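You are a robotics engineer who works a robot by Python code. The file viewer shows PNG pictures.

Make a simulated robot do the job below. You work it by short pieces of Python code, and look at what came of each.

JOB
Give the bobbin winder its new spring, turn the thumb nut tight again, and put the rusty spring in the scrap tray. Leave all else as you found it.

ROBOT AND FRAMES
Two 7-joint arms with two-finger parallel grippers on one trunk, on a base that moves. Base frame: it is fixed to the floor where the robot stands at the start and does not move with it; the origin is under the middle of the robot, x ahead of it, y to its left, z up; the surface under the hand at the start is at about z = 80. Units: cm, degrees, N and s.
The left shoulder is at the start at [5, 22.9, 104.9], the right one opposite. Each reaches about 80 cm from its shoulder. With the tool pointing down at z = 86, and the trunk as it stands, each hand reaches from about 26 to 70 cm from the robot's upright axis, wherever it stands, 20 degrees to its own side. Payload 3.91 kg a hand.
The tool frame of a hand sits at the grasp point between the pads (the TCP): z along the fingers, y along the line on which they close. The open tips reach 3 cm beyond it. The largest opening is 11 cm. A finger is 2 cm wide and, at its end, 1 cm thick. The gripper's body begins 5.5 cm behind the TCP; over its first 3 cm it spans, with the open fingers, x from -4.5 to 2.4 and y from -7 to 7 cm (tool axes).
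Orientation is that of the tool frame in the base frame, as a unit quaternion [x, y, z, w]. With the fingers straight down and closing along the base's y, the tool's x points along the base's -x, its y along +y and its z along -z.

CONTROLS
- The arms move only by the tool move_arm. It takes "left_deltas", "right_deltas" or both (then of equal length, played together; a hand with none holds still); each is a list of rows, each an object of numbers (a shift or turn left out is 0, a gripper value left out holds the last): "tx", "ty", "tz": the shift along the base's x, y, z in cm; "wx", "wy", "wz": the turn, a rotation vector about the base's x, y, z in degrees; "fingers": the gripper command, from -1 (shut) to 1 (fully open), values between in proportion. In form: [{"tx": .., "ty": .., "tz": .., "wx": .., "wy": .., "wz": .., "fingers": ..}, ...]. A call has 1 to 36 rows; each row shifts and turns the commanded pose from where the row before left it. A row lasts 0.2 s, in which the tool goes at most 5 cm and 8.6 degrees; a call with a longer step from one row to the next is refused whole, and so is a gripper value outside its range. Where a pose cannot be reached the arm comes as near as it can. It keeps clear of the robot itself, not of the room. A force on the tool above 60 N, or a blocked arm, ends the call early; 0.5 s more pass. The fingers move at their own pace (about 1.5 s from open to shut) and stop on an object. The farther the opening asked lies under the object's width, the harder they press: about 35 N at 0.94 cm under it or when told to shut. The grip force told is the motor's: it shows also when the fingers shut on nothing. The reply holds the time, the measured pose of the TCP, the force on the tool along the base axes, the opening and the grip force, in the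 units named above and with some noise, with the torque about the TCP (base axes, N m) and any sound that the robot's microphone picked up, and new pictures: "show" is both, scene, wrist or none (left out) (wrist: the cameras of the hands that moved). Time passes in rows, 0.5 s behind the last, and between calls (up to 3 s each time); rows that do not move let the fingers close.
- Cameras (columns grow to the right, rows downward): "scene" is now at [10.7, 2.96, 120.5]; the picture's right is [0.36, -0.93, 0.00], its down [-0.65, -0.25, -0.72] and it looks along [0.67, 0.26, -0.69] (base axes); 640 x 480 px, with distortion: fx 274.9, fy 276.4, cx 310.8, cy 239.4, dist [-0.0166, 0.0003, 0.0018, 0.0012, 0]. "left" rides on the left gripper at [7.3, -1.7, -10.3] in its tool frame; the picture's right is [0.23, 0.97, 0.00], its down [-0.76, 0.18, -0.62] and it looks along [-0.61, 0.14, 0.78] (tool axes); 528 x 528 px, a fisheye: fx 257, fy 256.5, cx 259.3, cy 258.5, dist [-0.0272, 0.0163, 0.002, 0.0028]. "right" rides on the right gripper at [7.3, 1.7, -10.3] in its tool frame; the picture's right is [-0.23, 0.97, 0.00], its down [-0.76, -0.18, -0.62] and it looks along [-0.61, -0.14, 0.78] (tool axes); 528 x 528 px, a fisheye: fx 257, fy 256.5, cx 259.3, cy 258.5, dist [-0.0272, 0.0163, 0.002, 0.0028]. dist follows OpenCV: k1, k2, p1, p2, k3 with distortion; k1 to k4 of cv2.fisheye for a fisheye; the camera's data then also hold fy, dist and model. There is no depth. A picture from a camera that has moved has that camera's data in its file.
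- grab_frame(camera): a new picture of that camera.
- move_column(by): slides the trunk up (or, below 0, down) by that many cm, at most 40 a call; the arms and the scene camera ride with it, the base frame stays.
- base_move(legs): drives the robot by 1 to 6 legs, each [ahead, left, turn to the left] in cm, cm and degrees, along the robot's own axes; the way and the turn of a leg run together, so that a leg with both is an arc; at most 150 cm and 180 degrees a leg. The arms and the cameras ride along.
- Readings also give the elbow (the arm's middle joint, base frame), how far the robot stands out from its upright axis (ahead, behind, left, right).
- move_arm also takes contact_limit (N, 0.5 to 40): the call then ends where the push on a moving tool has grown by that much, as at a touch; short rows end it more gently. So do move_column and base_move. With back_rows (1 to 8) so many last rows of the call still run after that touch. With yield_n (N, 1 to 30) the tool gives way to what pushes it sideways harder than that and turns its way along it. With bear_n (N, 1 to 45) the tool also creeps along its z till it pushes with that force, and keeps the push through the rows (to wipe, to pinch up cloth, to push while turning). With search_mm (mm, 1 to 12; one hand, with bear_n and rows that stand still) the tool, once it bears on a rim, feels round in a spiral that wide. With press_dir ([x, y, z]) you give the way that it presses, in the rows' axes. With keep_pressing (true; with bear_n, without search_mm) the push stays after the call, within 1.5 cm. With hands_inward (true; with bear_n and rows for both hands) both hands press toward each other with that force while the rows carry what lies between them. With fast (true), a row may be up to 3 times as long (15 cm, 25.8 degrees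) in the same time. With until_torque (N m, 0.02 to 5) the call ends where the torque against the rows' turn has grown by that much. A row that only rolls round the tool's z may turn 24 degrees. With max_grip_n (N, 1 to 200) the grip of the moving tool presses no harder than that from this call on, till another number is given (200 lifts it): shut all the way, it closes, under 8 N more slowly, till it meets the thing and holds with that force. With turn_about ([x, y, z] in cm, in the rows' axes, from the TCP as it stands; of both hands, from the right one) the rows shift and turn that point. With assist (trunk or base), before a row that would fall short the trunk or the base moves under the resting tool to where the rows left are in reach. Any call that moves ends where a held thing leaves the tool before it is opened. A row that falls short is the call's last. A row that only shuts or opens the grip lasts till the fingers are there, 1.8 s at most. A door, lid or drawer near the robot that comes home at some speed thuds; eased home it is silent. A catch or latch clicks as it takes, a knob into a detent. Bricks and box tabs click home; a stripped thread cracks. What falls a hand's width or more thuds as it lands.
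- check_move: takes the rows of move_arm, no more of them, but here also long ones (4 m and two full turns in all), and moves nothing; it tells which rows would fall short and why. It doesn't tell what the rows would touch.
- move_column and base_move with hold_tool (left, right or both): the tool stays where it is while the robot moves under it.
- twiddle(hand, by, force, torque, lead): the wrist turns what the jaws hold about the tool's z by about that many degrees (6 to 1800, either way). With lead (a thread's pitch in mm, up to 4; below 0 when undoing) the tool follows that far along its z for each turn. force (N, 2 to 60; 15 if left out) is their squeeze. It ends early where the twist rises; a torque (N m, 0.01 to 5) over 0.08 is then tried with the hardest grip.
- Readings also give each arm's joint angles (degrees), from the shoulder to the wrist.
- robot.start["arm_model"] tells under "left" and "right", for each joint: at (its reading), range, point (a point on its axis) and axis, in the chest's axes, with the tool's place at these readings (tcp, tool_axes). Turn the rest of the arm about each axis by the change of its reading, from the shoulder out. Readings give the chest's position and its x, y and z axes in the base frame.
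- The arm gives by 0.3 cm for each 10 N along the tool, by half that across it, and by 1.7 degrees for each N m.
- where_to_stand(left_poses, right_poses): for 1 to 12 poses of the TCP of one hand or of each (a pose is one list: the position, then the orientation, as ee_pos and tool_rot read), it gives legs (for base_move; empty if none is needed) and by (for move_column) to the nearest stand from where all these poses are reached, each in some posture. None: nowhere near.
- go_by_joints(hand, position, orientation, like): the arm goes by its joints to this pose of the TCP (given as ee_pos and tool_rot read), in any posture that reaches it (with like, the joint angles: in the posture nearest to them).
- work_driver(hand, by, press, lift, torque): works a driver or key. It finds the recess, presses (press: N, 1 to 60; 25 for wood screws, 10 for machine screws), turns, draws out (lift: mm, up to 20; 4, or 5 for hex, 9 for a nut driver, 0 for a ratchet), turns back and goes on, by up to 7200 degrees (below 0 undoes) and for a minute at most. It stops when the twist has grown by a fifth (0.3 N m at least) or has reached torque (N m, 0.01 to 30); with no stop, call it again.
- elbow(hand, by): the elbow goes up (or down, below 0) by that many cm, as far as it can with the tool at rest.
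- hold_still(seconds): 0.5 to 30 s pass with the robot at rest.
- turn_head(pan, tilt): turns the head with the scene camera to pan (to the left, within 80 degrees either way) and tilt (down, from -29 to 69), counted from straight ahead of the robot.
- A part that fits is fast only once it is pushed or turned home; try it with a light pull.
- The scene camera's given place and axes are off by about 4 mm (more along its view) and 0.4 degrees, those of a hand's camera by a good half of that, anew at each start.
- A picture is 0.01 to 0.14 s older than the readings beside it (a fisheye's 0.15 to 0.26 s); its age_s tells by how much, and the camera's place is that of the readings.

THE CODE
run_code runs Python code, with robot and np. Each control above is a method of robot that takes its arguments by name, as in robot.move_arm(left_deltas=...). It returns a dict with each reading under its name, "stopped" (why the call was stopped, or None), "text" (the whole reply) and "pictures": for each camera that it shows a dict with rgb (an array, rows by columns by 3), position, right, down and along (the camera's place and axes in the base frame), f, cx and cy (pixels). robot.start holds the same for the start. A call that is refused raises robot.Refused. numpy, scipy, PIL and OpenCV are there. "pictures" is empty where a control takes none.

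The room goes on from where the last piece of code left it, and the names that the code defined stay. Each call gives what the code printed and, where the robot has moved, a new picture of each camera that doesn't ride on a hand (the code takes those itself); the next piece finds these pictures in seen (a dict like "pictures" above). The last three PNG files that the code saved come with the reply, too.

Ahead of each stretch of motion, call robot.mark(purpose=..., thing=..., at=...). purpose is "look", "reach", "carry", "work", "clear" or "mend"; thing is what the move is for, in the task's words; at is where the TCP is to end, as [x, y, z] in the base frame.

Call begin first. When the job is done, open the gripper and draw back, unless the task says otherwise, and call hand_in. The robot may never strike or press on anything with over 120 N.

Request:
begin()

```text
The code runs in /workdir/runs/start0.
t: 0.0
left_ee_pos: [32.48, 38.49, 98.37]
left_tool_rot: [-0.001, 1.0, 0.0, 0.0]
left_contact_force: [0.1, 0.0, 0.1]
left_torque: [-0.02, -0.02, -0.04]
left_gripper_width: 10.97
left_finger_force: 0.2
left_joint angles: [5.9, 107.7, 8.7, 120.1, 112.7, -93.4, 31.2]
left_elbow: [6.11, 52.31, 114.72]
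right_ee_pos: [48.0, -2.8, 98.61]
right_tool_rot: [0.001, 1.0, 0.001, 0.0]
right_contact_force: [-0.6, -0.1, -0.2]
right_torque: [-0.01, 0.01, -0.01]
right_gripper_width: 11.0
right_finger_force: 0.1
right_joint angles: [88.8, 11.4, -64.0, 80.6, 84.2, -115.2, 67.6]
right_elbow: [35.84, -27.38, 105.13]
trunk travel left (down, up): [-26.9, 23.4]
robot x, y, heading: [0.15, -0.3, 0.1]
stands out: [52.5, 29.5, 59.4, 34.3]
chest position: [0.06, 0.03, 104.85]
chest axes: [[1.0, 0.0, 0.0], [0.0, 1.0, 0.0], [0.0, 0.0, 1.0]]
head pan, tilt: [20.8, 43.8]
at 0 s; pictures: scene
```

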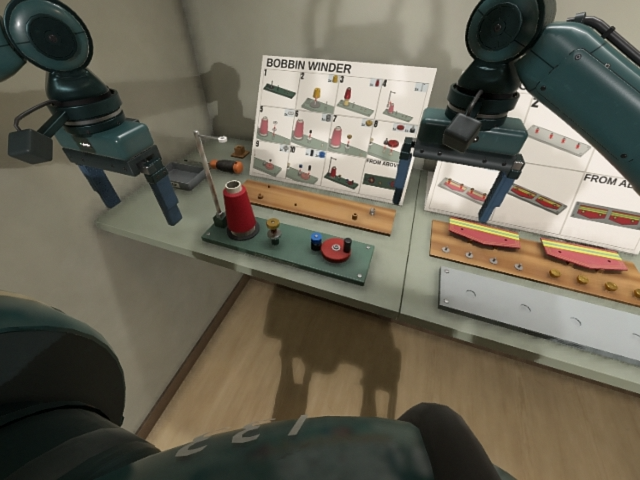

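```python
import cv2, numpy as np
from PIL import Image
print(robot.start.keys())
print(robot.start['arm_model'])
def save(name, rgb, box=None, s=1):
    im = Image.fromarray(rgb)
    if box: im = im.crop(box)
    if s!=1: im = im.resize((int(im.width*s), int(im.height*s)), Image.LANCZOS)
    im.save(name)
r = robot.grab_frame(camera='scene'); S0=r['pictures']['scene']
print({k:v for k,v in S0.items() if k!='rgb'})
L0=robot.grab_frame(camera='left')['pictures']['left']
R0=robot.grab_frame(camera='right')['pictures']['right']
print({k:v for k,v in L0.items() if k!='rgb'})
save('s.png',S0['rgb'],(150,40,450,300),4)
save('l.png',L0['rgb'],None,2)
save('r.png',R0['rgb'],None,2)
```

```text
dict_keys(['stopped', 'text', 't', 'left_ee_pos', 'left_tool_rot', 'left_contact_force', 'left_torque', 'left_gripper_width', 'left_finger_force', 'left_joint angles', 'left_elbow', 'right_ee_pos', 'right_tool_rot', 'right_contact_force', 'right_torque', 'right_gripper_width', 'right_finger_force', 'right_joint angles', 'right_elbow', 'trunk travel left (down, up)', 'robot x, y, heading', 'stands out', 'chest position', 'chest axes', 'head pan, tilt', 'pictures', 'arm_model'])
{'left': {'at': [5.88, 107.72, 8.7, 120.07, 112.66, -93.43, 31.21], 'range': [[-66.0, 170.0], [-23.0, 147.0], [-147.0, 147.0], [2.0, 144.0], [-164.0, 164.0], [-115.0, 115.0], [-172.0, 172.0]], 'point': [[5.0, 16.46, 0.0], [5.0, 22.9, 0.0], [4.71, 31.76, 2.82], [5.97, 52.34, 9.88], [15.08, 48.98, 11.22], [32.5, 38.43, 12.44], [32.5, 38.43, 6.94]], 'axis': [[0.0, -1.0, 0.0], [0.9947, 0.0, 0.1025], [0.0312, -0.9526, -0.3028], [0.2469, 0.3009, -0.9211], [-0.8539, 0.5171, -0.06], [-0.518, -0.8554, 0.0], [-0.0001, 0.0, 1.0]], 'slides': [False, False, False, False, False, False, False], 'tcp': [32.5, 38.43, -6.56], 'tool_axes':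 [[-1.0, -0.0002, -0.0001], [-0.0002, 1.0, 0.0], [0.0001, 0.0, -1.0]]}, 'right': {'at': [88.79, 11.44, -64.01, 80.6, 84.21, -115.16, 67.59], 'range': [[-66.0, 170.0], [-23.0, 147.0], [-147.0, 147.0], [2.0, 144.0], [-164.0, 164.0], [-115.0, 115.0], [-172.0, 172.0]], 'point': [[5.0, -16.46, 0.0], [5.0, -22.9, 0.0], [14.11, -24.74, -0.19], [35.75, -27.29, 0.23], [40.94, -19.93, 4.13], [47.97, -2.86, 12.8], [47.97, -2.86, 7.3]], 'axis': [[0.0, -1.0, 0.0], [-0.0211, 0.0, -0.9998], [0.9799, -0.1984, -0.0207], [-0.0679, -0.4295, 0.9005], [0.345, 0.8368, 0.4252], [0.9245, -0.3811, 0.0001], [0.0, -0.0001, -1.0]], 'slides': [False, False, False, False, False, False, False], 'tcp': [47.97, -2.86, -6.2], 'tool_axes': [[-1.0, -0.0001, 0.0], [-0.0001, 1.0, -0.0001], [0.0, -0.0001, -1.0]]}}
{'position': array([ 10.7 ,   2.96, 120.5 ]), 'right': array([ 0.3555, -0.9347,  0.    ]), 'down': array([-0.647 , -0.246 , -0.7217]), 'along': array([ 0.6746,  0.2565, -0.6922]), 'f': 274.9, 'cx': 310.8, 'cy': 239.4, 'fy': 276.4, 'dist': array([-0.0166,  0.0003,  0.0018,  0.0012,  0.    ]), 'model': 'radial', 'age_s': 0.043}
{'position': array([ 25.25,  36.7 , 108.7 ]), 'right': array([-2.286e-01,  9.735e-01, -9.000e-04]), 'down': array([0.761 , 0.1793, 0.6234]), 'along': array([ 0.6071,  0.1418, -0.7819]), 'f': 257.0, 'cx': 259.3, 'cy': 258.5, 'fy': 256.5, 'dist': array([-0.0272,  0.0163,  0.002 ,  0.0028]), 'model': 'fisheye', 'age_s': 0.215}
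at 0 s; pictures: s.png, l.png, r.png
```

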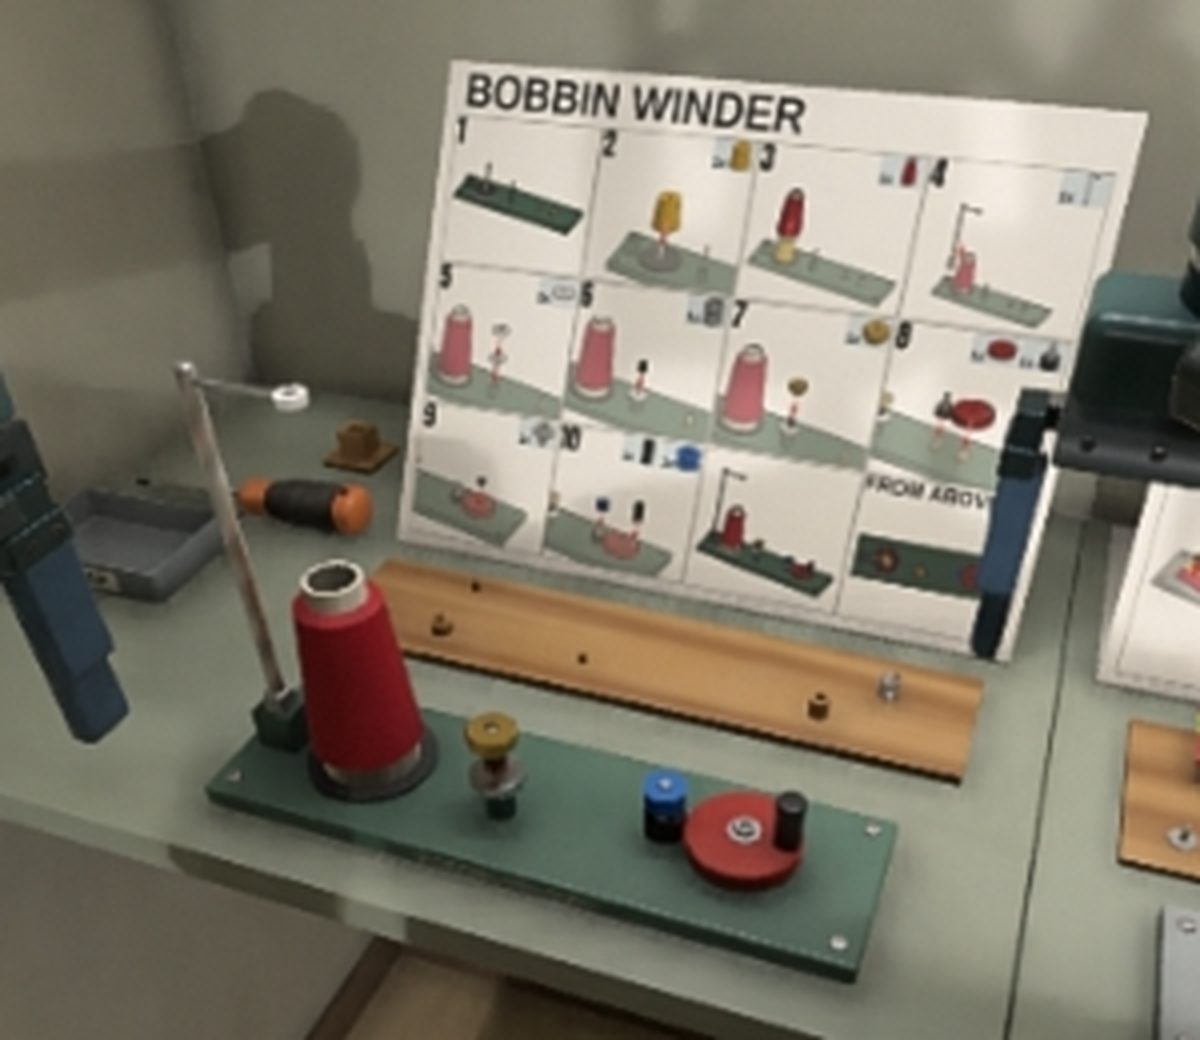

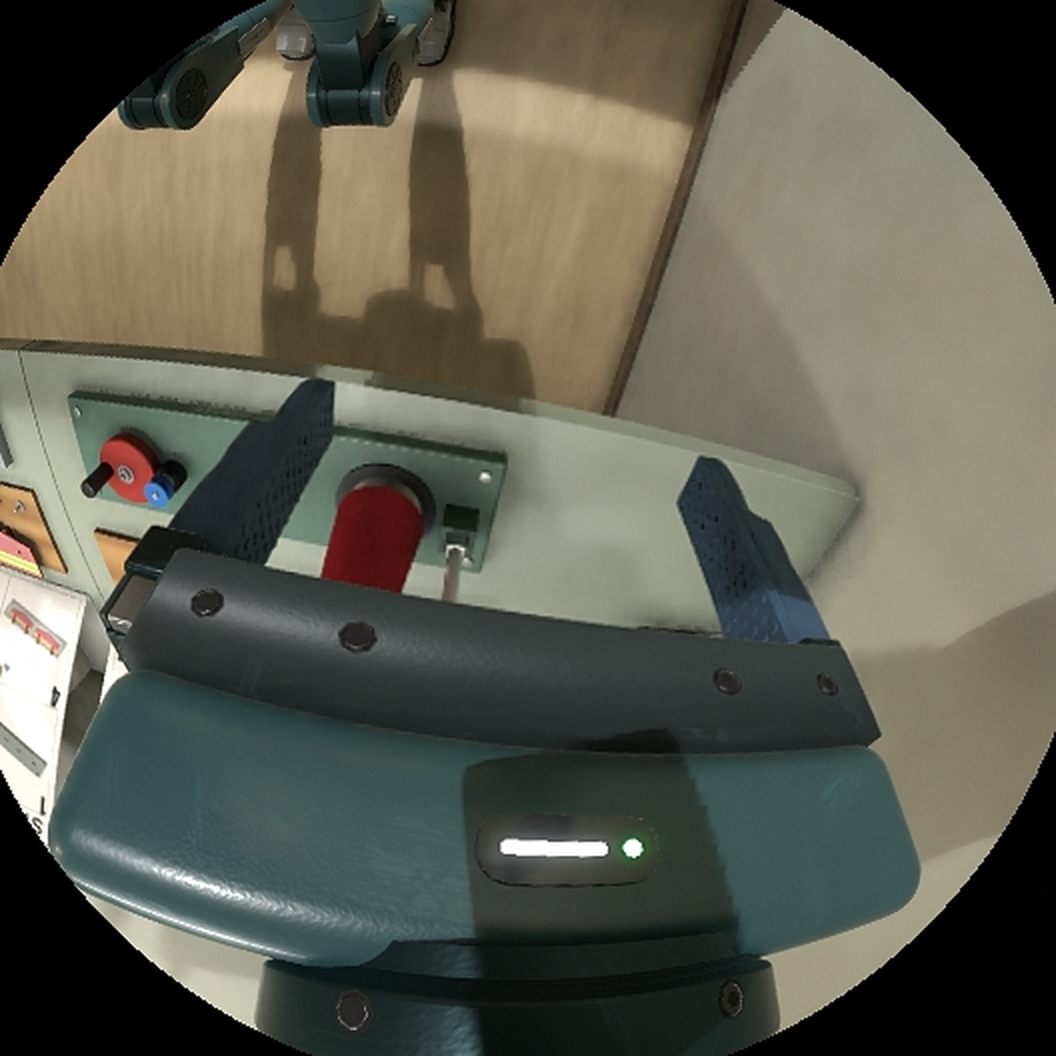

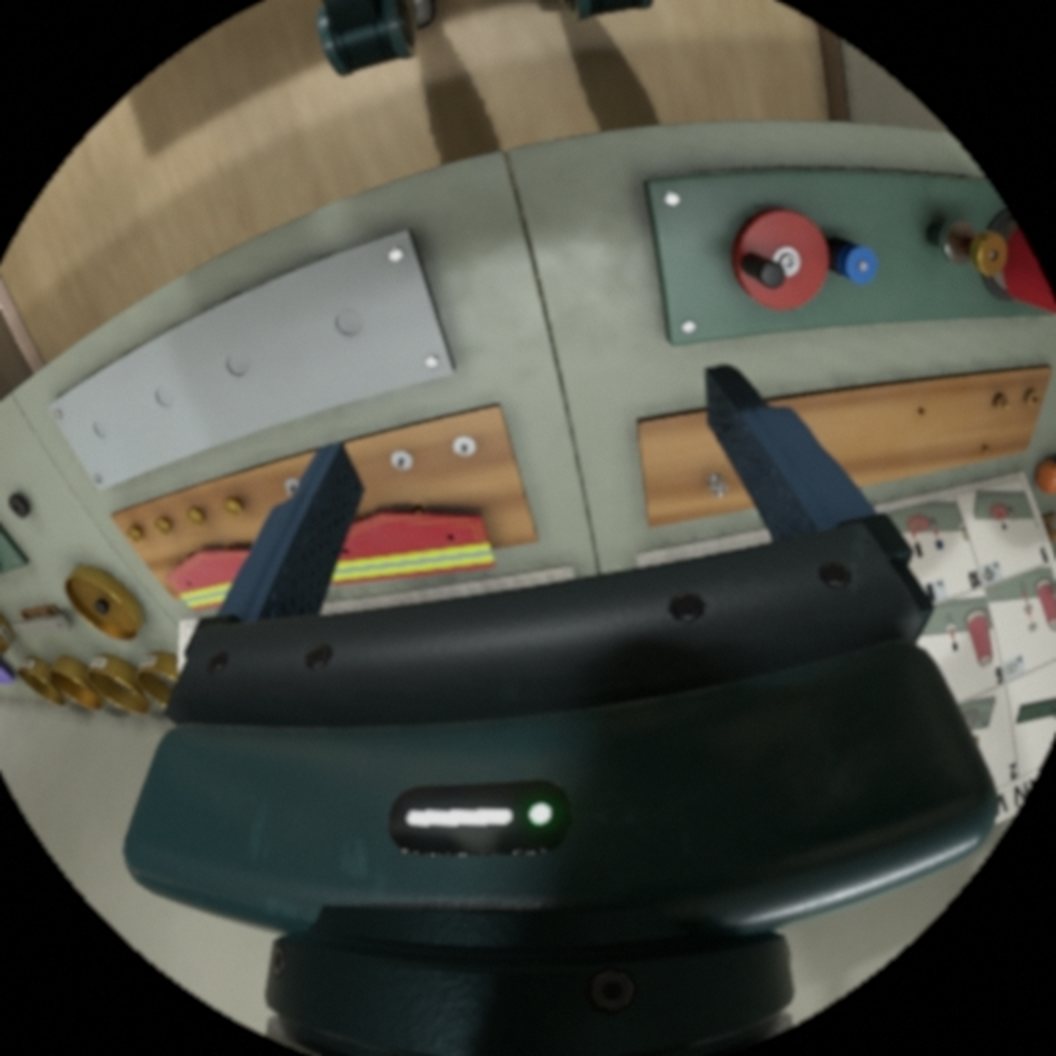

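```python
from scipy.spatial.transform import Rotation as Rot
def Kof(P): return np.array([[P['f'],0,P['cx']],[0,P.get('fy',P['f']),P['cy']],[0,0,1.]])
def Rof(P):
    M=np.array([P['right'],P['down'],P['along']]).T
    u,_,vt=np.linalg.svd(M); return u@vt
def ray(P,u,v):
    pt=np.array([[[u,v]]],float)
    if P['model']=='fisheye': n=cv2.fisheye.undistortPoints(pt,Kof(P),np.array(P['dist'],float))[0,0]
    else: n=cv2.undistortPoints(pt,Kof(P),np.array(P['dist'],float))[0,0]
    d=Rof(P)@np.array([n[0],n[1],1]); return np.array(P['position'],float),d/np.linalg.norm(d)
def onz(P,u,v,z):
    o,d=ray(P,u,v); return o+d*(z-o[2])/d[2]
def proj(P,X):
    X=np.atleast_2d(np.array(X,float)); c=(X-np.array(P['position']))@Rof(P)
    if P['model']=='fisheye':
        r=np.hypot(c[:,0],c[:,1]); th=np.arctan2(r,c[:,2]); k=P['dist']
        td=th*(1+k[0]*th**2+k[1]*th**4+k[2]*th**6+k[3]*th**8); s=td/np.maximum(r,1e-9)
        return np.stack([P['f']*c[:,0]*s+P['cx'],P['fy']*c[:,1]*s+P['cy']],1)
    return cv2.projectPoints(c,np.zeros(3),np.zeros(3),Kof(P),np.array(P['dist'],float))[0][:,0]
def tri(obs):
    A=np.zeros((3,3));b=np.zeros(3);rs=[]
    for P,u,v in obs:
        o,d=ray(P,u,v);M=np.eye(3)-np.outer(d,d);A+=M;b+=M@o;rs.append((o,M))
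    X=np.linalg.solve(A,b); return X,[round(float(np.linalg.norm(M@(X-o))),2) for o,M in rs]
def avg(cam,n=8):
    Ps=[robot.grab_frame(camera=cam)['pictures'][cam] for _ in range(n)]
    P=dict(Ps[-1]); P['rgb']=np.clip(np.mean([p['rgb'].astype(float) for p in Ps],0)+.5,0,255).astype(np.uint8)
    for k in ['position','right','down','along']: P[k]=np.mean([p[k] for p in Ps],0)
    return P
from PIL import ImageDraw
def zoom(name,P,box,s,pts=None,step=10,gamma=1.0):
    rgb=(255*(P['rgb']/255.)**gamma).astype(np.uint8)
    im=Image.fromarray(rgb).crop(box); im=im.resize((int(im.width*s),int(im.height*s)),Image.BICUBIC)
    d=ImageDraw.Draw(im)
    for u in range((box[0]//step+1)*step,box[2],step):
        x=(u-box[0]+.5)*s; d.line([x,0,x,8],fill='yellow'); d.text((x+2,8),str(u),fill='yellow')
    for v in range((box[1]//step+1)*step,box[3],step):
        y=(v-box[1]+.5)*s; d.line([0,y,8,y],fill='yellow'); d.text((10,y-5),str(v),fill='yellow')
    if pts is not None:
        for u,v in proj(P,pts):
            x=(u-box[0]+.5)*s;y=(v-box[1]+.5)*s; d.ellipse([x-1.2,y-1.2,x+1.2,y+1.2],fill='cyan')
    if name: im.save(name)
    return im
np.set_printoptions(precision=2,suppress=True)
S0=avg('scene');R0=avg('right');L0=avg('left')
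zoom('s.png',S0,(250,190,390,290),8)
zoom('r.png',R0,(320,80,528,270),5)
zoom('l.png',S0,(150,130,270,210),9)
```

```text
at 0 s; pictures: s.png, r.png, l.png
```

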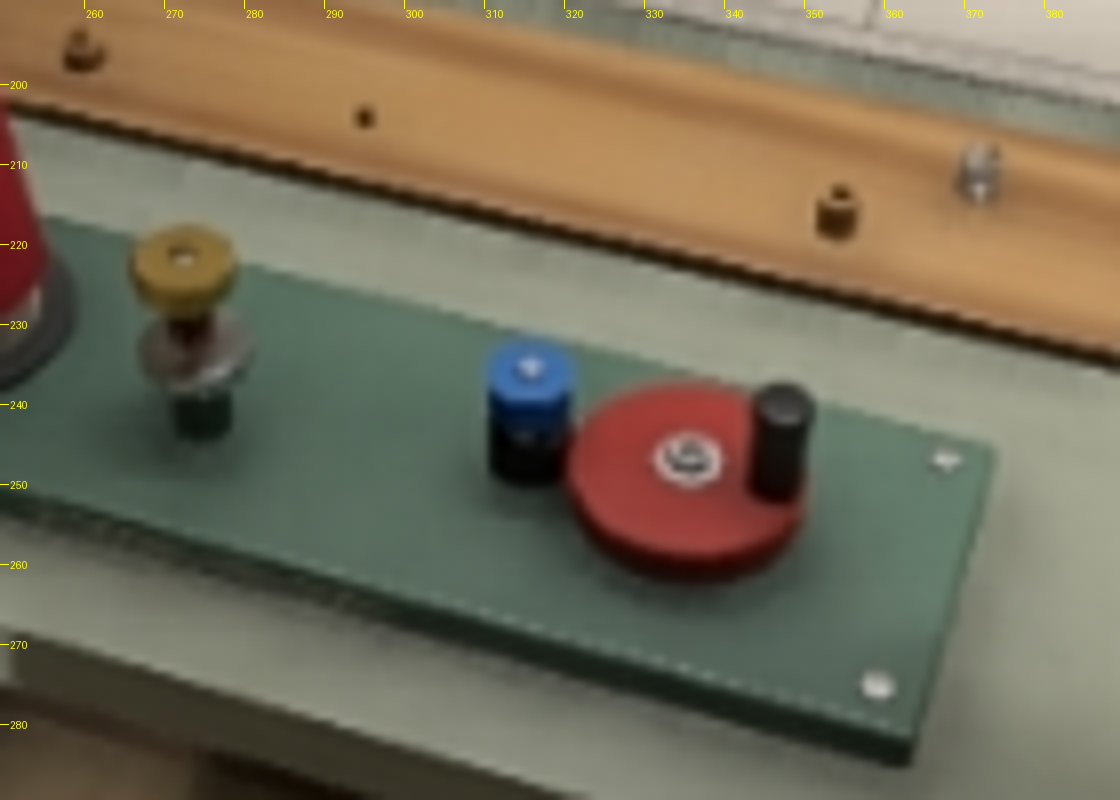

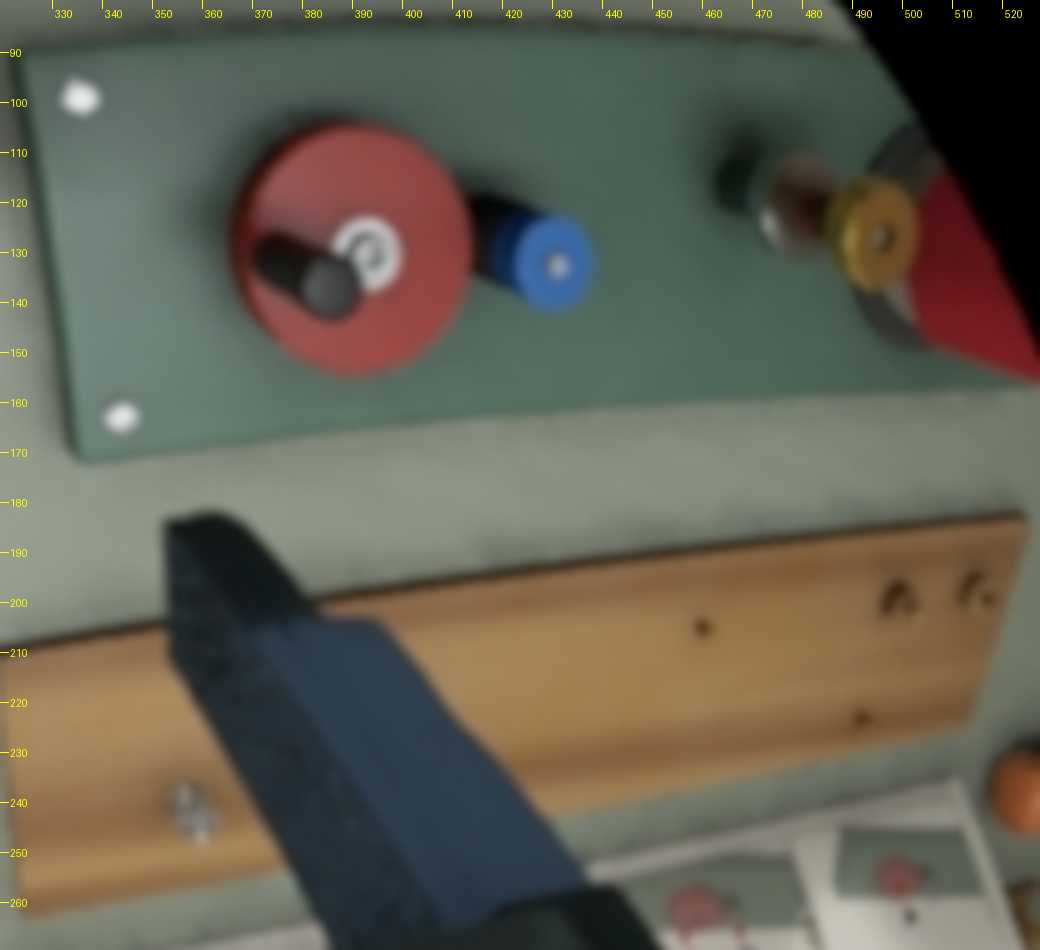

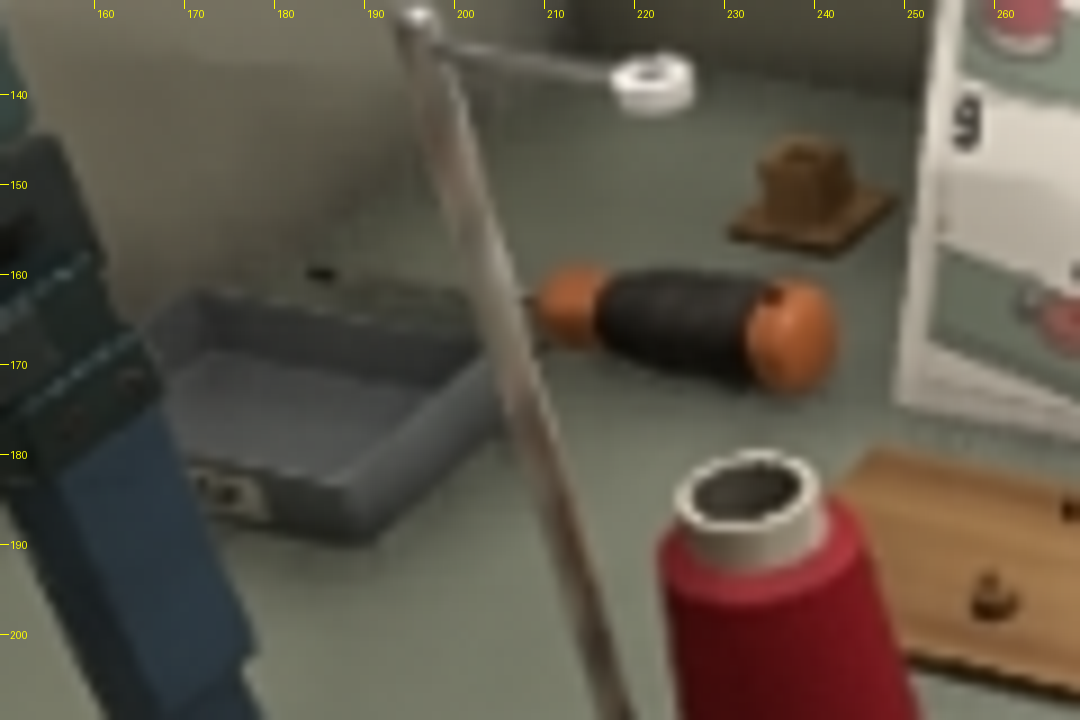

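```python
pairs={'nut top':((272.4,221.8),(496,127)),'bobbin':((315.8,235.3),(431.3,132.5)),'screwNR':((359.2,275),(335.6,99)),'screwFR':((367.6,246.7),(343.8,163)),
'wheel':((335.5,246.5),(393,130)),'crank':((347.4,239.7),(386,137.5)),'newspring':((371.8,211),(358,242)),'peg':((295,204.2),(460,205)),'peg2':((259.7,193.7),(501,201))}
for k,(a,b) in pairs.items(): print(k,*tri([(S0,*a),(R0,*b)]))
for k,p,z in [('tray1',(188,183),82),('tray2',(171,162),82),('tray3',(205,166),82),('tray1b',(190,190),80),('stand',(354,217),81),('stand',(354.5,213),82),('cone',(232.6,184),92),('mast',(196,131),100),('eye',(222,138),100)]:
    print(k,onz(S0,*p,z))
zoom('l.png',L0,(20,170,280,320),4)
zoom('s.png',S0,(245,50,440,210),6)
```

```text
nut top [45.77 24.22 86.65] [0.15, 0.15]
bobbin [46.94 15.79 84.85] [0.11, 0.11]
screwNR [43.22  6.12 81.55] [0.17, 0.17]
screwFR [50.61  6.14 81.72] [0.08, 0.08]
wheel [46.87 11.74 83.31] [0.09, 0.09]
crank [47.    9.68 85.7 ] [0.11, 0.11]
newspring [62.09  7.59 81.76] [0.03, 0.03]
peg [59.34 25.52 80.87] [0.01, 0.01]
peg2 [59.29 34.97 81.56] [0.05, 0.05]
tray1 [56.57 54.47 82.  ]
tray2 [63.97 66.52 82.  ]
tray3 [65.46 55.74 82.  ]
tray1b [56.37 54.4  80.  ]
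stand [59.51 11.04 81.  ]
stand [59.69 11.08 82.  ]
cone [47.35 32.82 92.  ]
mast [ 50.09  40.68 100.  ]
eye [ 49.15  34.35 100.  ]
at 0 s; pictures: l.png, s.png
```

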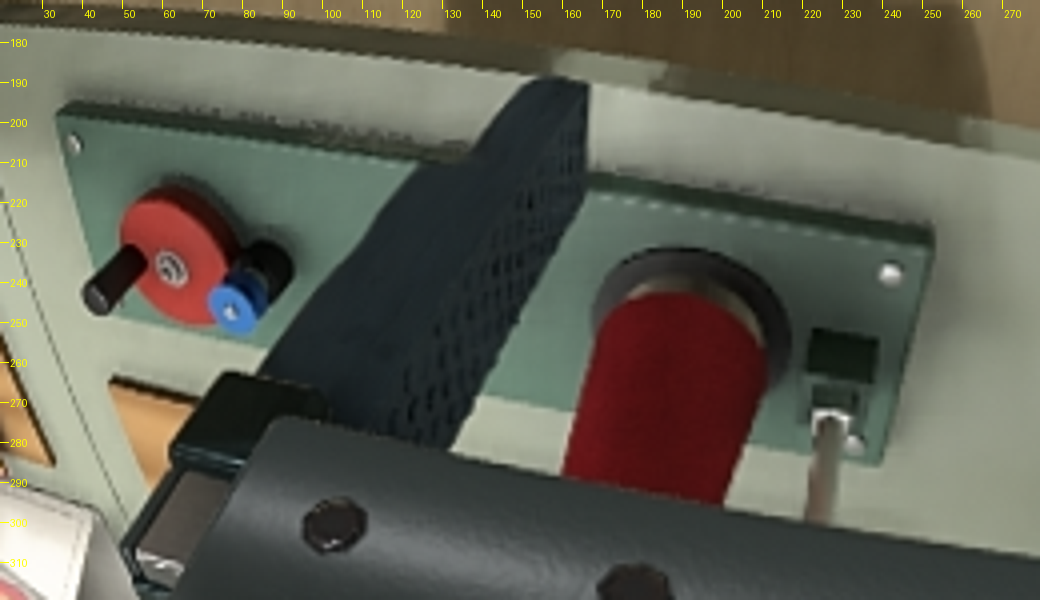

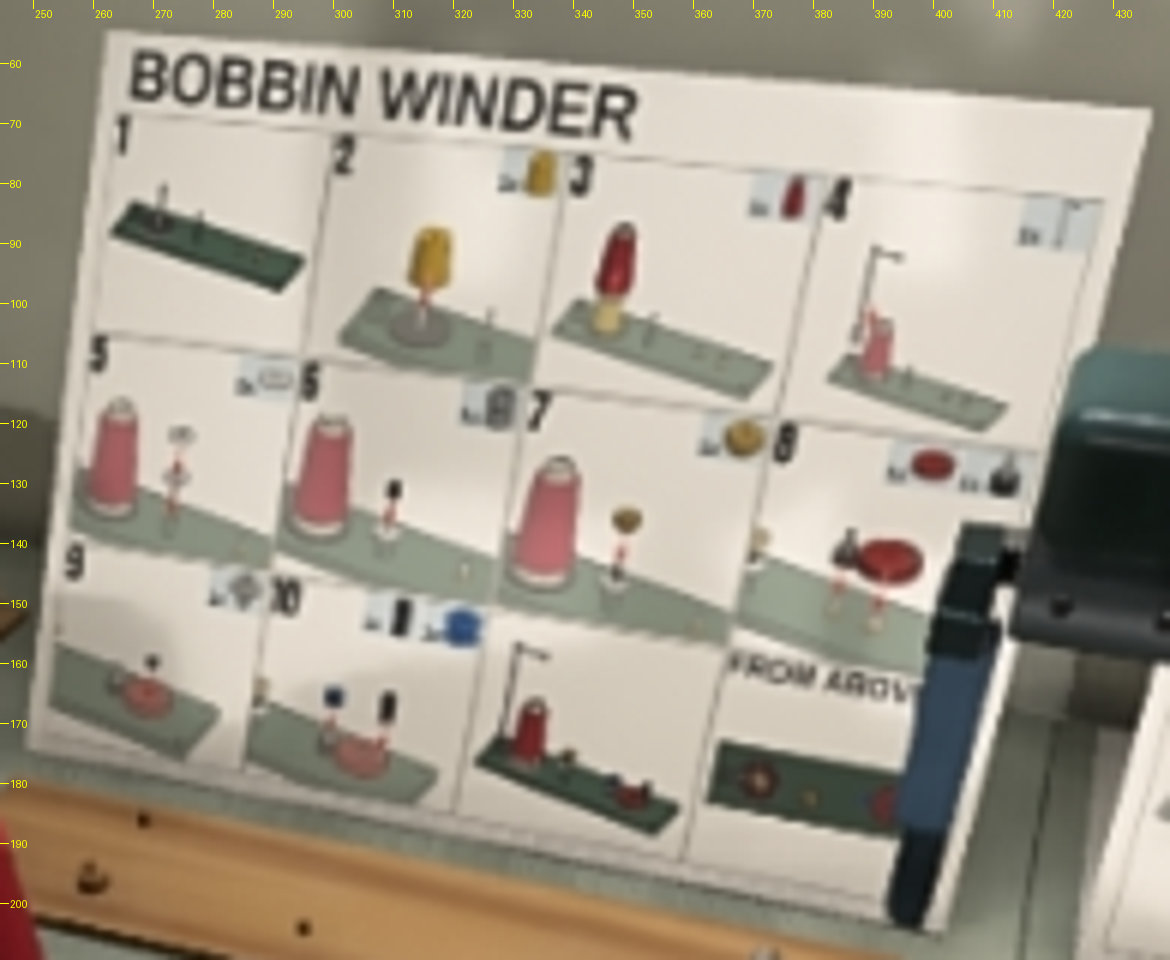

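```python
zoom('s.png',S0,(380,0,560,230),5)
zoom('l.png',S0,(0,40,270,270),4)
print(tri([(S0,220.5,214),(L0,227,275)]))
print('screwNL',tri([(S0,208,233.5),(L0,242,238)]))
print('bobbin',tri([(S0,315.8,235.3),(L0,77,247.3),(R0,431.3,132.5)]),tri([(L0,77,247.3),(R0,431.3,132.5)]))
print('wheel',tri([(S0,335.5,246.5),(L0,62.5,236.6),(R0,393,130)]),tri([(L0,62.5,236.6),(R0,393,130)]))
print('screwNR',tri([(L0,38,205.5),(R0,335.6,99)]))
for z in [100,101,102,103]: print(z,onz(S0,196,131,z),onz(S0,222,138,z))
for p in [(249,174),(402,204),(95,222),(400,313)]: print(onz(S0,*p,80))
for z in [100,103,106]: print(onz(S0,262,55,z),onz(S0,436,68,z))
```

```text
(array([47.62, 37.73, 83.78]), [0.49, 0.49])
screwNL (array([43.49, 38.78, 81.08]), [0.34, 0.34])
bobbin (array([47.14, 15.87, 84.88]), [0.27, 0.37, 0.16]) (array([47.17, 15.94, 85.05]), [0.24, 0.24])
wheel (array([47.15, 11.86, 83.24]), [0.25, 0.42, 0.22]) (array([47.17, 11.95, 83.42]), [0.3, 0.3])
screwNR (array([43.47,  6.31, 81.87]), [0.26, 0.26])
100 [ 50.09  40.68 100.  ] [ 49.15  34.35 100.  ]
101 [ 48.17  38.84 101.  ] [ 47.28  32.82 101.  ]
102 [ 46.25  37.   102.  ] [ 45.4   31.29 102.  ]
103 [ 44.33  35.16 103.  ] [ 43.52  29.76 103.  ]
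[68.88 43.86 80.  ]
[69.87  1.45 80.  ]
[37.92 66.74 80.  ]
[38.99 -2.19 80.  ]
[115.58  62.13 100.  ] [117.52   1.35 100.  ]
[100.23  53.47 103.  ] [101.89   1.59 103.  ]
[ 84.88  44.81 106.  ] [ 86.25   1.82 106.  ]
at 0 s; pictures: s.png, l.png
```

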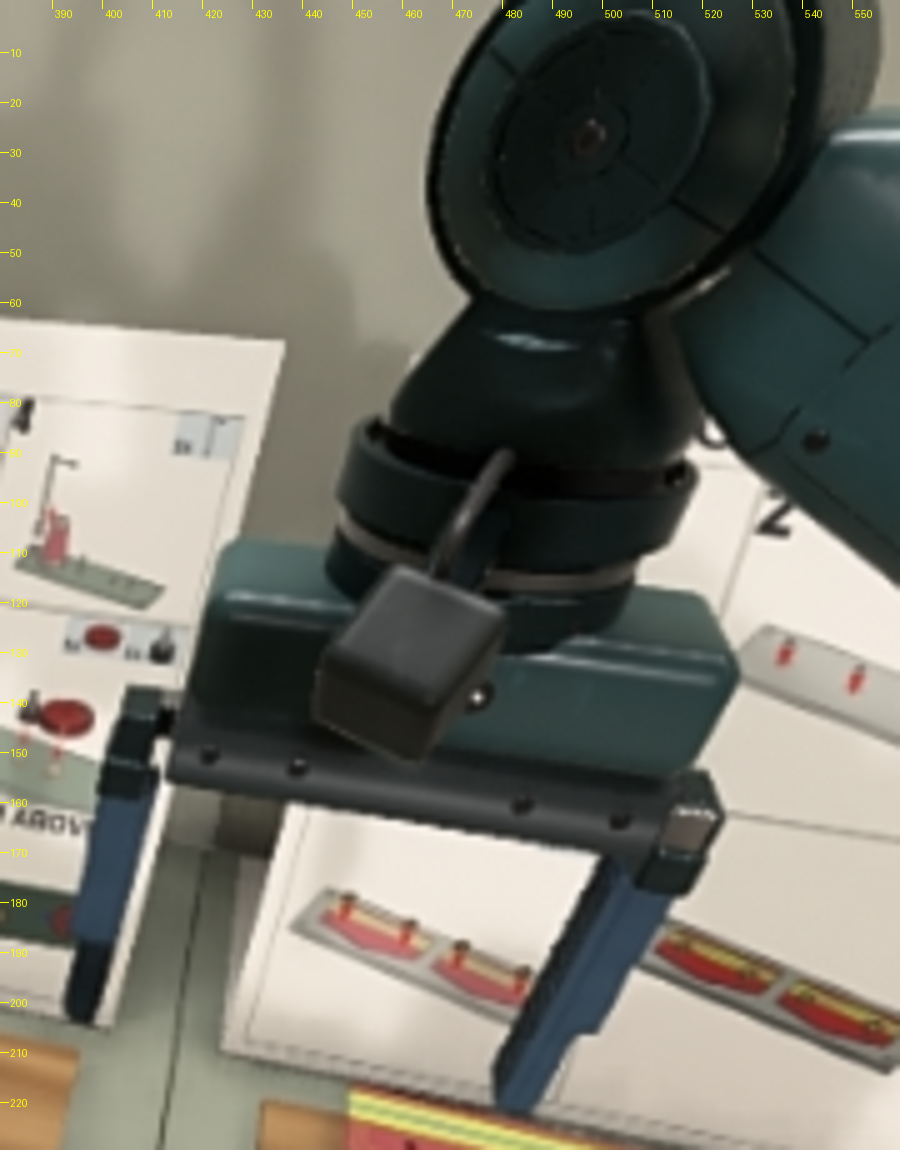

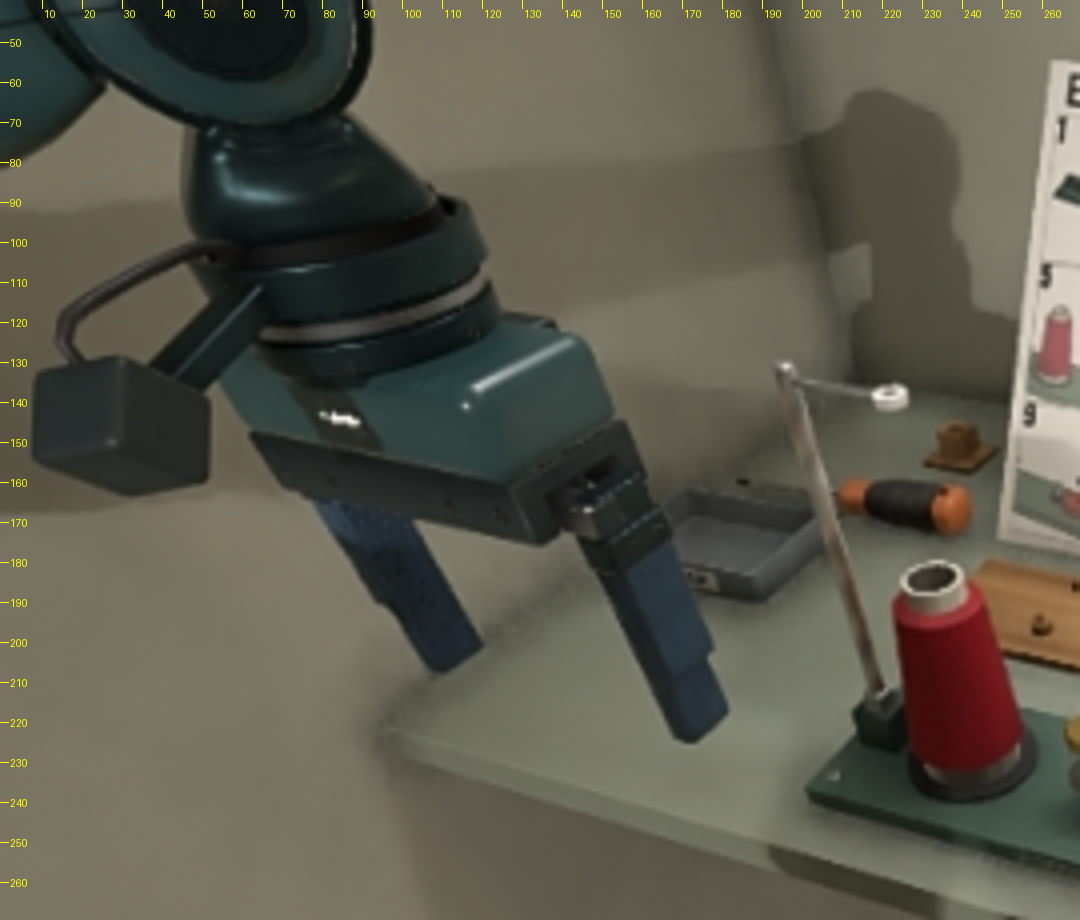

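```python
for p in [(249,281),(200,362),(157,433)]: print(onz(S0,*p,0))
for p in [(607/2,410/2),(735/2,20/2)]: print(onz(L0,*p,0))
Q0=Rot.from_quat([0,1,0,0])
def qy(yaw): return Rot.from_euler('z',yaw,degrees=True)*Q0
def pose(p,yaw): return list(map(float,p))+list(map(float,qy(yaw).as_quat()))
print(robot.where_to_stand(left_poses=[pose([45.9,24.3,87.5],0),pose([60.5,60,84.5],0),pose([62.1,7.6,84],0)],right_poses=[pose([45.9,24.3,88.8],y) for y in (0,90,150)])['text'])
```

```text
[85.5  67.65  0.  ]
[39.51 65.51  0.  ]
[12.21 64.35  0.  ]
[73.17 69.39 -0.  ]
[-22.94  69.29   0.  ]
legs: [[22.5, 15.0, 0.0]]
by: 10.0
at 0 s; pictures: scene
```

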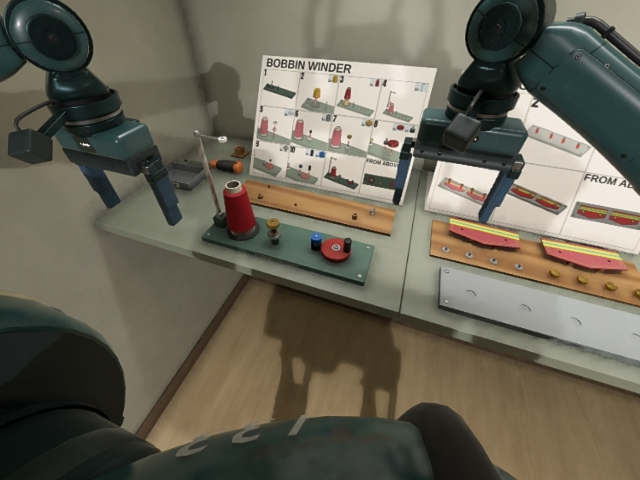

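```python
from scipy.optimize import least_squares
AM=robot.start['arm_model']
def fk(hand,q):
    m=AM[hand]; R=np.eye(3); t=np.zeros(3); pts=[]
    for i in range(7):
        p=np.array(m['point'][i]); a=np.array(m['axis'][i]); a=a/np.linalg.norm(a)
        pts.append(R@p+t)
        Ri=Rot.from_rotvec(a*np.radians(q[i]-m['at'][i])).as_matrix()
        t=R@(p-Ri@p)+t; R=R@Ri
    return R@np.array(m['tcp'])+t, R@np.array(m['tool_axes']).T, np.array(pts)
def ik(hand,chest,p,Rr,ez=None,q0=None):
    m=AM[hand]; lo,hi=np.array(m['range']).T
    q0=np.clip(np.array(m['at'] if q0 is None else q0),lo+1,hi-1)
    def f(q):
        x,R,pts=fk(hand,q)
        r=list(x+chest-p)+list(30*Rot.from_matrix(R@Rr.as_matrix().T).as_rotvec())
        if ez is not None: r.append(0.02*(pts[3][2]+chest[2]-ez))
        return r
    s=least_squares(f,q0,bounds=(lo,hi)); x,R,pts=fk(hand,s.x)
    return s.x, float(np.linalg.norm(f(s.x)[:6])), pts[3]+chest
for chest in [(10,2,114.9),(14,2,114.9),(14,2,118)]:
    chest=np.array(chest); print(chest)
    for h,p,y in [('right',[45.9,24.3,88.8],45),('right',[45.9,24.3,98],45),('left',[45.9,24.3,87.5],0),('left',[45.9,24.3,100],0),('left',[60.5,59,84.5],0),('left',[62.1,7.6,84],0)]:
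        for ez in (90,130):
            print(h,p,ez,*ik(h,chest,np.array(p),qy(y),ez))
```

```text
[ 10.    2.  114.9]
right [45.9, 24.3, 88.8] 90 [ 76.63 -23.   -89.56  63.59  76.38 -88.36  41.6 ] 1.2071696894259791 [ 42.01  -6.95 108.5 ]
right [45.9, 24.3, 88.8] 130 [ 77.48 -23.   -90.49  63.59  77.64 -87.6   41.78] 1.2073338909917297 [ 42.09  -6.95 108.87]
right [45.9, 24.3, 98] 90 [ 93.25 -23.   -89.33  64.93  92.89 -89.56  42.97] 1.1370702852696355 [ 42.71  -6.95 116.5 ]
right [45.9, 24.3, 98] 130 [ 94.19 -23.   -90.33  64.93  94.25 -88.69  42.92] 1.1360718776811793 [ 42.68  -6.95 116.92]
left [45.9, 24.3, 87.5] 90 [-66.   130.69  43.5  124.35  87.64 -58.56  69.33] 0.006700136443249784 [ 35.01  47.51 122.22]
left [45.9, 24.3, 87.5] 130 [-51.93 147.    23.08 124.34  98.55 -38.64  67.91] 0.00010553089699422562 [ 36.94  41.13 129.75]
left [45.9, 24.3, 100] 90 [-66.   121.01  71.22 126.21 101.03 -84.55  64.68] 0.005904691265873099 [ 31.34  50.49 121.47]
left [45.9, 24.3, 100] 130 [-41.08 131.01  41.23 126.2  110.91 -67.14  59.58] 3.4066636710034763e-13 [ 30.16  47.43 130.  ]
left [60.5, 59, 84.5] 90 [  50.74   30.12   22.33   44.46   -0.02 -101.25  -36.86] 0.006569464964152047 [36.64 41.12 99.6 ]
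left [60.5, 59, 84.5] 130 [  98.63   50.54 -147.     44.43  134.01  -62.08  -20.48] 0.006395368299684641 [ 35.56  48.15 116.33]
left [62.1, 7.6, 84] 90 [-66.   147.    47.08 105.32 103.1  -46.89  61.2 ] 13.405261365077006 [ 40.04  40.55 124.56]
left [62.1, 7.6, 84] 130 [-66.   147.    47.08 105.32 103.1  -46.89  61.2 ] 13.40526133931902 [ 40.04  40.55 124.56]
[ 14.    2.  114.9]
right [45.9, 24.3, 88.8] 90 [ 74.69 -23.   -89.53  70.68  74.5  -90.38  48.44] 0.9969167830566978 [ 45.77  -6.95 107.59]
right [45.9, 24.3, 88.8] 130 [ 75.84 -23.   -90.58  70.68  76.   -89.35  48.71] 0.9973618666720507 [ 45.91  -6.95 108.1 ]
right [45.9, 24.3, 98] 90 [ 93.63 -23.   -89.28  72.22  93.33 -89.32  50.26] 1.0061297221533931 [ 46.7   -6.95 116.69]
right [45.9, 24.3, 98] 130 [ 94.84 -23.   -90.35  72.22  94.86 -88.2   50.18] 1.0046053468256817 [ 46.66  -6.95 117.24]
left [45.9, 24.3, 87.5] 90 [-66.   126.66  42.96 132.63  81.85 -60.46  75.55] 0.007810839736234286 [ 37.51  48.95 121.54]
left [45.9, 24.3, 87.5] 130 [-50.17 144.96  21.38 132.62  89.32 -38.49  77.79] 1.4338871288694104e-12 [ 40.01  42.1  130.  ]
left [45.9, 24.3, 100] 90 [-66.   116.88  73.11 134.67 100.88 -85.91  69.57] 0.006628910118329702 [ 33.61  51.69 120.77]
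left [45.9, 24.3, 100] 130 [-36.6  127.68  39.29 134.66 109.49 -67.23  64.4 ] 1.1487696563841391e-12 [ 32.14  48.66 130.  ]
left [60.5, 59, 84.5] 90 [  41.33   28.48   28.49   59.69   -0.01 -108.37  -39.42] 0.0027945109534002043 [38.02 40.52 95.94]
left [60.5, 59, 84.5] 130 [ 106.24   59.92 -147.     59.66  122.43  -59.3   -13.55] 0.0027811869568630104 [ 35.29  51.19 117.9 ]
left [62.1, 7.6, 84] 90 [-66.   147.    47.12 109.78 100.42 -47.22  66.32] 11.807365500411956 [ 44.04  40.55 124.56]
left [62.1, 7.6, 84] 130 [-66.   147.    47.12 109.78 100.42 -47.22  66.32] 11.807365489425589 [ 44.04  40.55 124.56]
[ 14   2 118]
right [45.9, 24.3, 88.8] 90 [ 68.73 -23.   -89.53  68.94  68.51 -90.08  46.66] 1.0107580635969644 [ 44.87  -6.95 107.95]
right [45.9, 24.3, 88.8] 130 [ 69.8  -23.   -90.55  68.94  69.95 -89.15  47.  ] 1.0110931025159893 [ 45.04  -6.95 108.4 ]
right [45.9, 24.3, 98] 90 [ 87.04 -23.   -89.28  72.34  86.77 -89.93  50.3 ] 1.0074722117295878 [ 46.72  -6.95 116.6 ]
right [45.9, 24.3, 98] 130 [ 88.26 -23.   -90.35  72.34  88.3  -88.8   50.35] 1.005965202931792 [ 46.74  -6.95 117.15]
left [45.9, 24.3, 87.5] 90 [-66.   132.88  34.96 130.35  78.   -51.69  79.43] 0.008950024352339334 [ 39.71  46.84 125.43]
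left [45.9, 24.3, 87.5] 130 [-57.89 143.85  23.25 130.34  81.19 -39.03  82.71] 1.2575752699393713e-12 [ 41.58  42.55 130.  ]
left [45.9, 24.3, 100] 90 [-66.   117.72  65.89 135.28  95.91 -80.45  70.18] 0.007569799698780677 [ 33.99  51.5  123.78]
left [45.9, 24.3, 100] 130 [-46.43 125.05  43.44 135.27 101.25 -67.76  68.2 ] 1.059540176893207e-10 [ 33.72  49.49 130.  ]
left [60.5, 59, 84.5] 90 [  39.77   27.72   29.22   56.51   -0.01 -103.63  -39.42] 0.004055720327621734 [37.61 40.19 98.37]
left [60.5, 59, 84.5] 130 [ 100.37   57.72 -147.     56.48  126.46  -55.55  -15.8 ] 0.0031280981158341137 [ 36.49  50.53 119.5 ]
left [62.1, 7.6, 84] 90 [-66.   147.    43.5  110.63  98.82 -43.07  66.76] 13.393463049672219 [ 44.03  40.63 127.56]
left [62.1, 7.6, 84] 130 [-66.   147.    43.5  110.63  98.82 -43.07  66.76] 13.393463023173785 [ 44.03  40.63 127.56]
at 0 s; pictures: none, as the robot has not moved
```

```python
def segd(a,b,c,d):
    s=np.linspace(0,1,25)[:,None]; A=a+(b-a)*s; B=c+(d-c)*s
    return np.linalg.norm(A[:,None]-B[None],axis=2).min()
MA,MB=np.array([47.3,38,101.4]),np.array([47.1,31.7,101.2])
def ikb(hand,base,p,Rr,ez=None,q0=None):
    Rb=Rot.from_euler('z',base[3],degrees=True); c=np.array(base[:3],float)
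    pl=Rb.inv().apply(np.array(p)-c)
    q,e,_=ik(hand,np.array([0,0,c[2]]),pl+[0,0,c[2]],Rb.inv()*Rr,ez,q0)
    pts=Rb.apply(fk(hand,q)[2])+c
    return q.round(0),round(e,2),pts[3],round(min(segd(pts[1],pts[3],MA,MB),segd(pts[3],pts[5],MA,MB)),1)
for base in [(16,3,114.9,15)]:
    for h,p,y in [('right',[45.9,24.3,88.8],45),('right',[45.9,24.3,98],45),('left',[45.9,24.3,87.5],0),('left',[45.9,24.3,100],0),('left',[60.5,59,84.5],0),('left',[62.1,7.6,84],0)]:
        for ez in (105,112,118):
            for q0 in ([None,[70,40,-70,80,80,-90,20]] if h=='left' else [None]):
                print(h,p,ez,*ikb(h,base,p,qy(y),ez,q0))
```

```text
right [45.9, 24.3, 88.8] 105 [ 71.  -7. -85.  88.  70. -97.  63.] 0.0 [ 53.14  -4.75 105.  ] 10.0
right [45.9, 24.3, 88.8] 112 [ 85.  -7. -98.  88.  85. -82.  66.] 0.0 [ 54.52  -4.2  112.  ] 10.0
right [45.9, 24.3, 88.8] 118 [  97.  -10. -110.   88.   98.  -70.   65.] 0.0 [ 53.8   -2.86 118.  ] 10.0
right [45.9, 24.3, 98] 105 [  69.  -12.  -67.   89.   67. -115.   62.] 0.0 [ 51.97  -2.61 105.03] 17.5
right [45.9, 24.3, 98] 112 [  84.   -8.  -81.   89.   84. -100.   66.] 0.0 [ 54.47  -4.09 112.  ] 17.5
right [45.9, 24.3, 98] 118 [ 96.  -7. -92.  89.  96. -88.  66.] 0.0 [ 54.62  -4.46 118.  ] 17.5
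left [45.9, 24.3, 87.5] 105 [-66. 147.  47. 126.  90. -54.  70.] 1.48 [ 35.03  48.02 124.55] 8.7
left [45.9, 24.3, 87.5] 105 [ 65.  42. -80. 124.  71. -94.  65.] 0.0 [ 31.57  50.69 105.  ] 6.8
left [45.9, 24.3, 87.5] 112 [-66. 147.  47. 126.  90. -54.  70.] 1.48 [ 35.03  48.02 124.55] 8.7
left [45.9, 24.3, 87.5] 112 [  84.   41. -101.  124.   78.  -80.   69.] 0.0 [ 33.5   51.13 112.  ] 7.6
left [45.9, 24.3, 87.5] 118 [-66. 147.  47. 126.  90. -54.  70.] 1.48 [ 35.03  48.02 124.55] 8.7
left [45.9, 24.3, 87.5] 118 [  99.   37. -117.  124.   84.  -68.   71.] 0.0 [ 35.04  49.87 118.  ] 8.3
left [45.9, 24.3, 100] 105 [-66. 139.  73. 126. 104. -79.  66.] 0.0 [ 32.11  50.46 124.42] 19.1
left [45.9, 24.3, 100] 105 [  69.   36.  -58.  126.   86. -115.   69.] 0.0 [ 34.4   49.08 106.44] 13.1
left [45.9, 24.3, 100] 112 [-66. 139.  73. 126. 104. -79.  66.] 0.0 [ 32.11  50.46 124.42] 19.1
left [45.9, 24.3, 100] 112 [  82.   41.  -73.  126.   92. -103.   69.] 0.0 [ 33.79  50.91 112.  ] 16.0
left [45.9, 24.3, 100] 118 [-66. 139.  73. 126. 104. -79.  66.] 0.0 [ 32.12  50.46 124.42] 19.1
left [45.9, 24.3, 100] 118 [ 97.  43. -89. 126.  98. -91.  68.] 0.0 [ 33.03  51.45 118.  ] 18.1
left [60.5, 59, 84.5] 105 [ 64.  41. -56.  49.  65. -89. -13.] 0.0 [ 31.67  50.63 105.  ] 16.8
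left [60.5, 59, 84.5] 105 [ 64.  41. -56.  49.  65. -89. -13.] 0.0 [ 31.67  50.63 105.  ] 16.8
left [60.5, 59, 84.5] 112 [  84.   44. -105.   49.  100.  -73.  -11.] 0.0 [ 32.58  51.8  112.  ] 18.5
left [60.5, 59, 84.5] 112 [  84.   44. -105.   49.  100.  -73.  -11.] 0.0 [ 32.58  51.8  112.  ] 18.5
left [60.5, 59, 84.5] 118 [  99.   35. -147.   49.  135.  -60.  -18.] 0.0 [ 35.56  49.49 117.34] 18.5
left [60.5, 59, 84.5] 118 [  99.   35. -147.   49.  135.  -60.  -18.] 0.0 [ 35.56  49.49 117.34] 18.5
left [62.1, 7.6, 84] 105 [-66. 147.  54. 117.  98. -46.  61.] 20.5 [ 35.07  47.89 124.76] 11.6
left [62.1, 7.6, 84] 105 [ 71.  -1. -86.  70.  71. -87.  56.] 0.0 [ 43.92  31.46 105.  ] 4.6
left [62.1, 7.6, 84] 112 [-66. 147.  54. 117.  98. -46.  61.] 20.5 [ 35.07  47.89 124.76] 11.6
left [62.1, 7.6, 84] 112 [  86.   -3. -107.   70.   92.  -72.   59.] 0.0 [ 45.5   30.99 112.  ] 10.3
left [62.1, 7.6, 84] 118 [-66. 147.  54. 117.  98. -46.  61.] 20.5 [ 35.07  47.89 124.76] 11.6
left [62.1, 7.6, 84] 118 [  98.   -9. -126.   70.  113.  -59.   55.] 0.0 [ 45.78  27.91 118.  ] 16.0
at 0 s; pictures: none, as the robot has not moved
```

```python
ST={}
def show(r,hands=('left','right')):
    ST.update({k:v for k,v in r.items() if k!='pictures'})
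    print(r['text'])
robot.mark(purpose='reach',thing='thumb nut',at=[45.9,24.3,88.8])
r=robot.move_column(by=13)
print(r['stopped'])
r=robot.base_move(legs=[[16,1.5,15]]); show(r)
```

```text
None
t: 3.8
left_ee_pos: [36.49, 49.07, 111.32]
left_tool_rot: [-0.13, 0.991, 0.0, 0.0]
left_contact_force: [-0.9, 0.3, -1.0]
left_torque: [0.03, -0.02, -0.01]
left_gripper_width: 10.97
left_finger_force: 0.2
left_joint angles: [5.9, 107.7, 8.7, 120.1, 112.7, -93.5, 31.2]
left_elbow: [6.85, 55.48, 127.98]
right_ee_pos: [62.18, 13.07, 111.74]
right_tool_rot: [-0.131, 0.991, 0.0, 0.0]
right_contact_force: [0.4, -0.1, 0.0]
right_torque: [0.01, 0.0, -0.01]
right_gripper_width: 11.0
right_finger_force: 0.0
right_joint angles: [88.8, 11.4, -64.0, 80.6, 84.2, -115.1, 67.6]
right_elbow: [56.56, -13.72, 117.91]
trunk travel left (down, up): [-39.8, 10.5]
robot x, y, heading: [14.88, 3.48, 15.0]
stands out: [52.5, 29.5, 59.4, 34.2]
chest position: [15.15, 3.51, 117.84]
chest axes: [[0.9659, 0.259, -0.0004], [-0.259, 0.9659, -0.0002], [0.0003, 0.0003, 1.0]]
head pan, tilt: [20.8, 43.8]
at 4 s; pictures: scene
```

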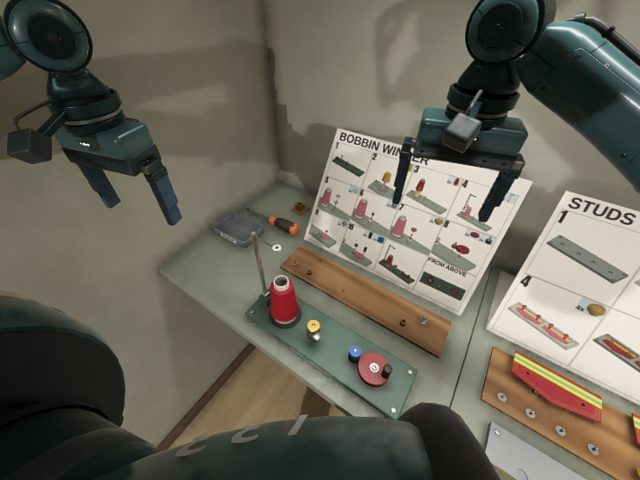

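```python
S1=avg('scene');R1=avg('right');L1=avg('left')
zoom('s.png',S1,(200,190,460,420),4.5)
zoom('r.png',R1,(150,20,450,260),4)
zoom('l.png',L1,(20,140,380,340),3.2)
```

```text
at 4 s; pictures: s.png, r.png, l.png
```

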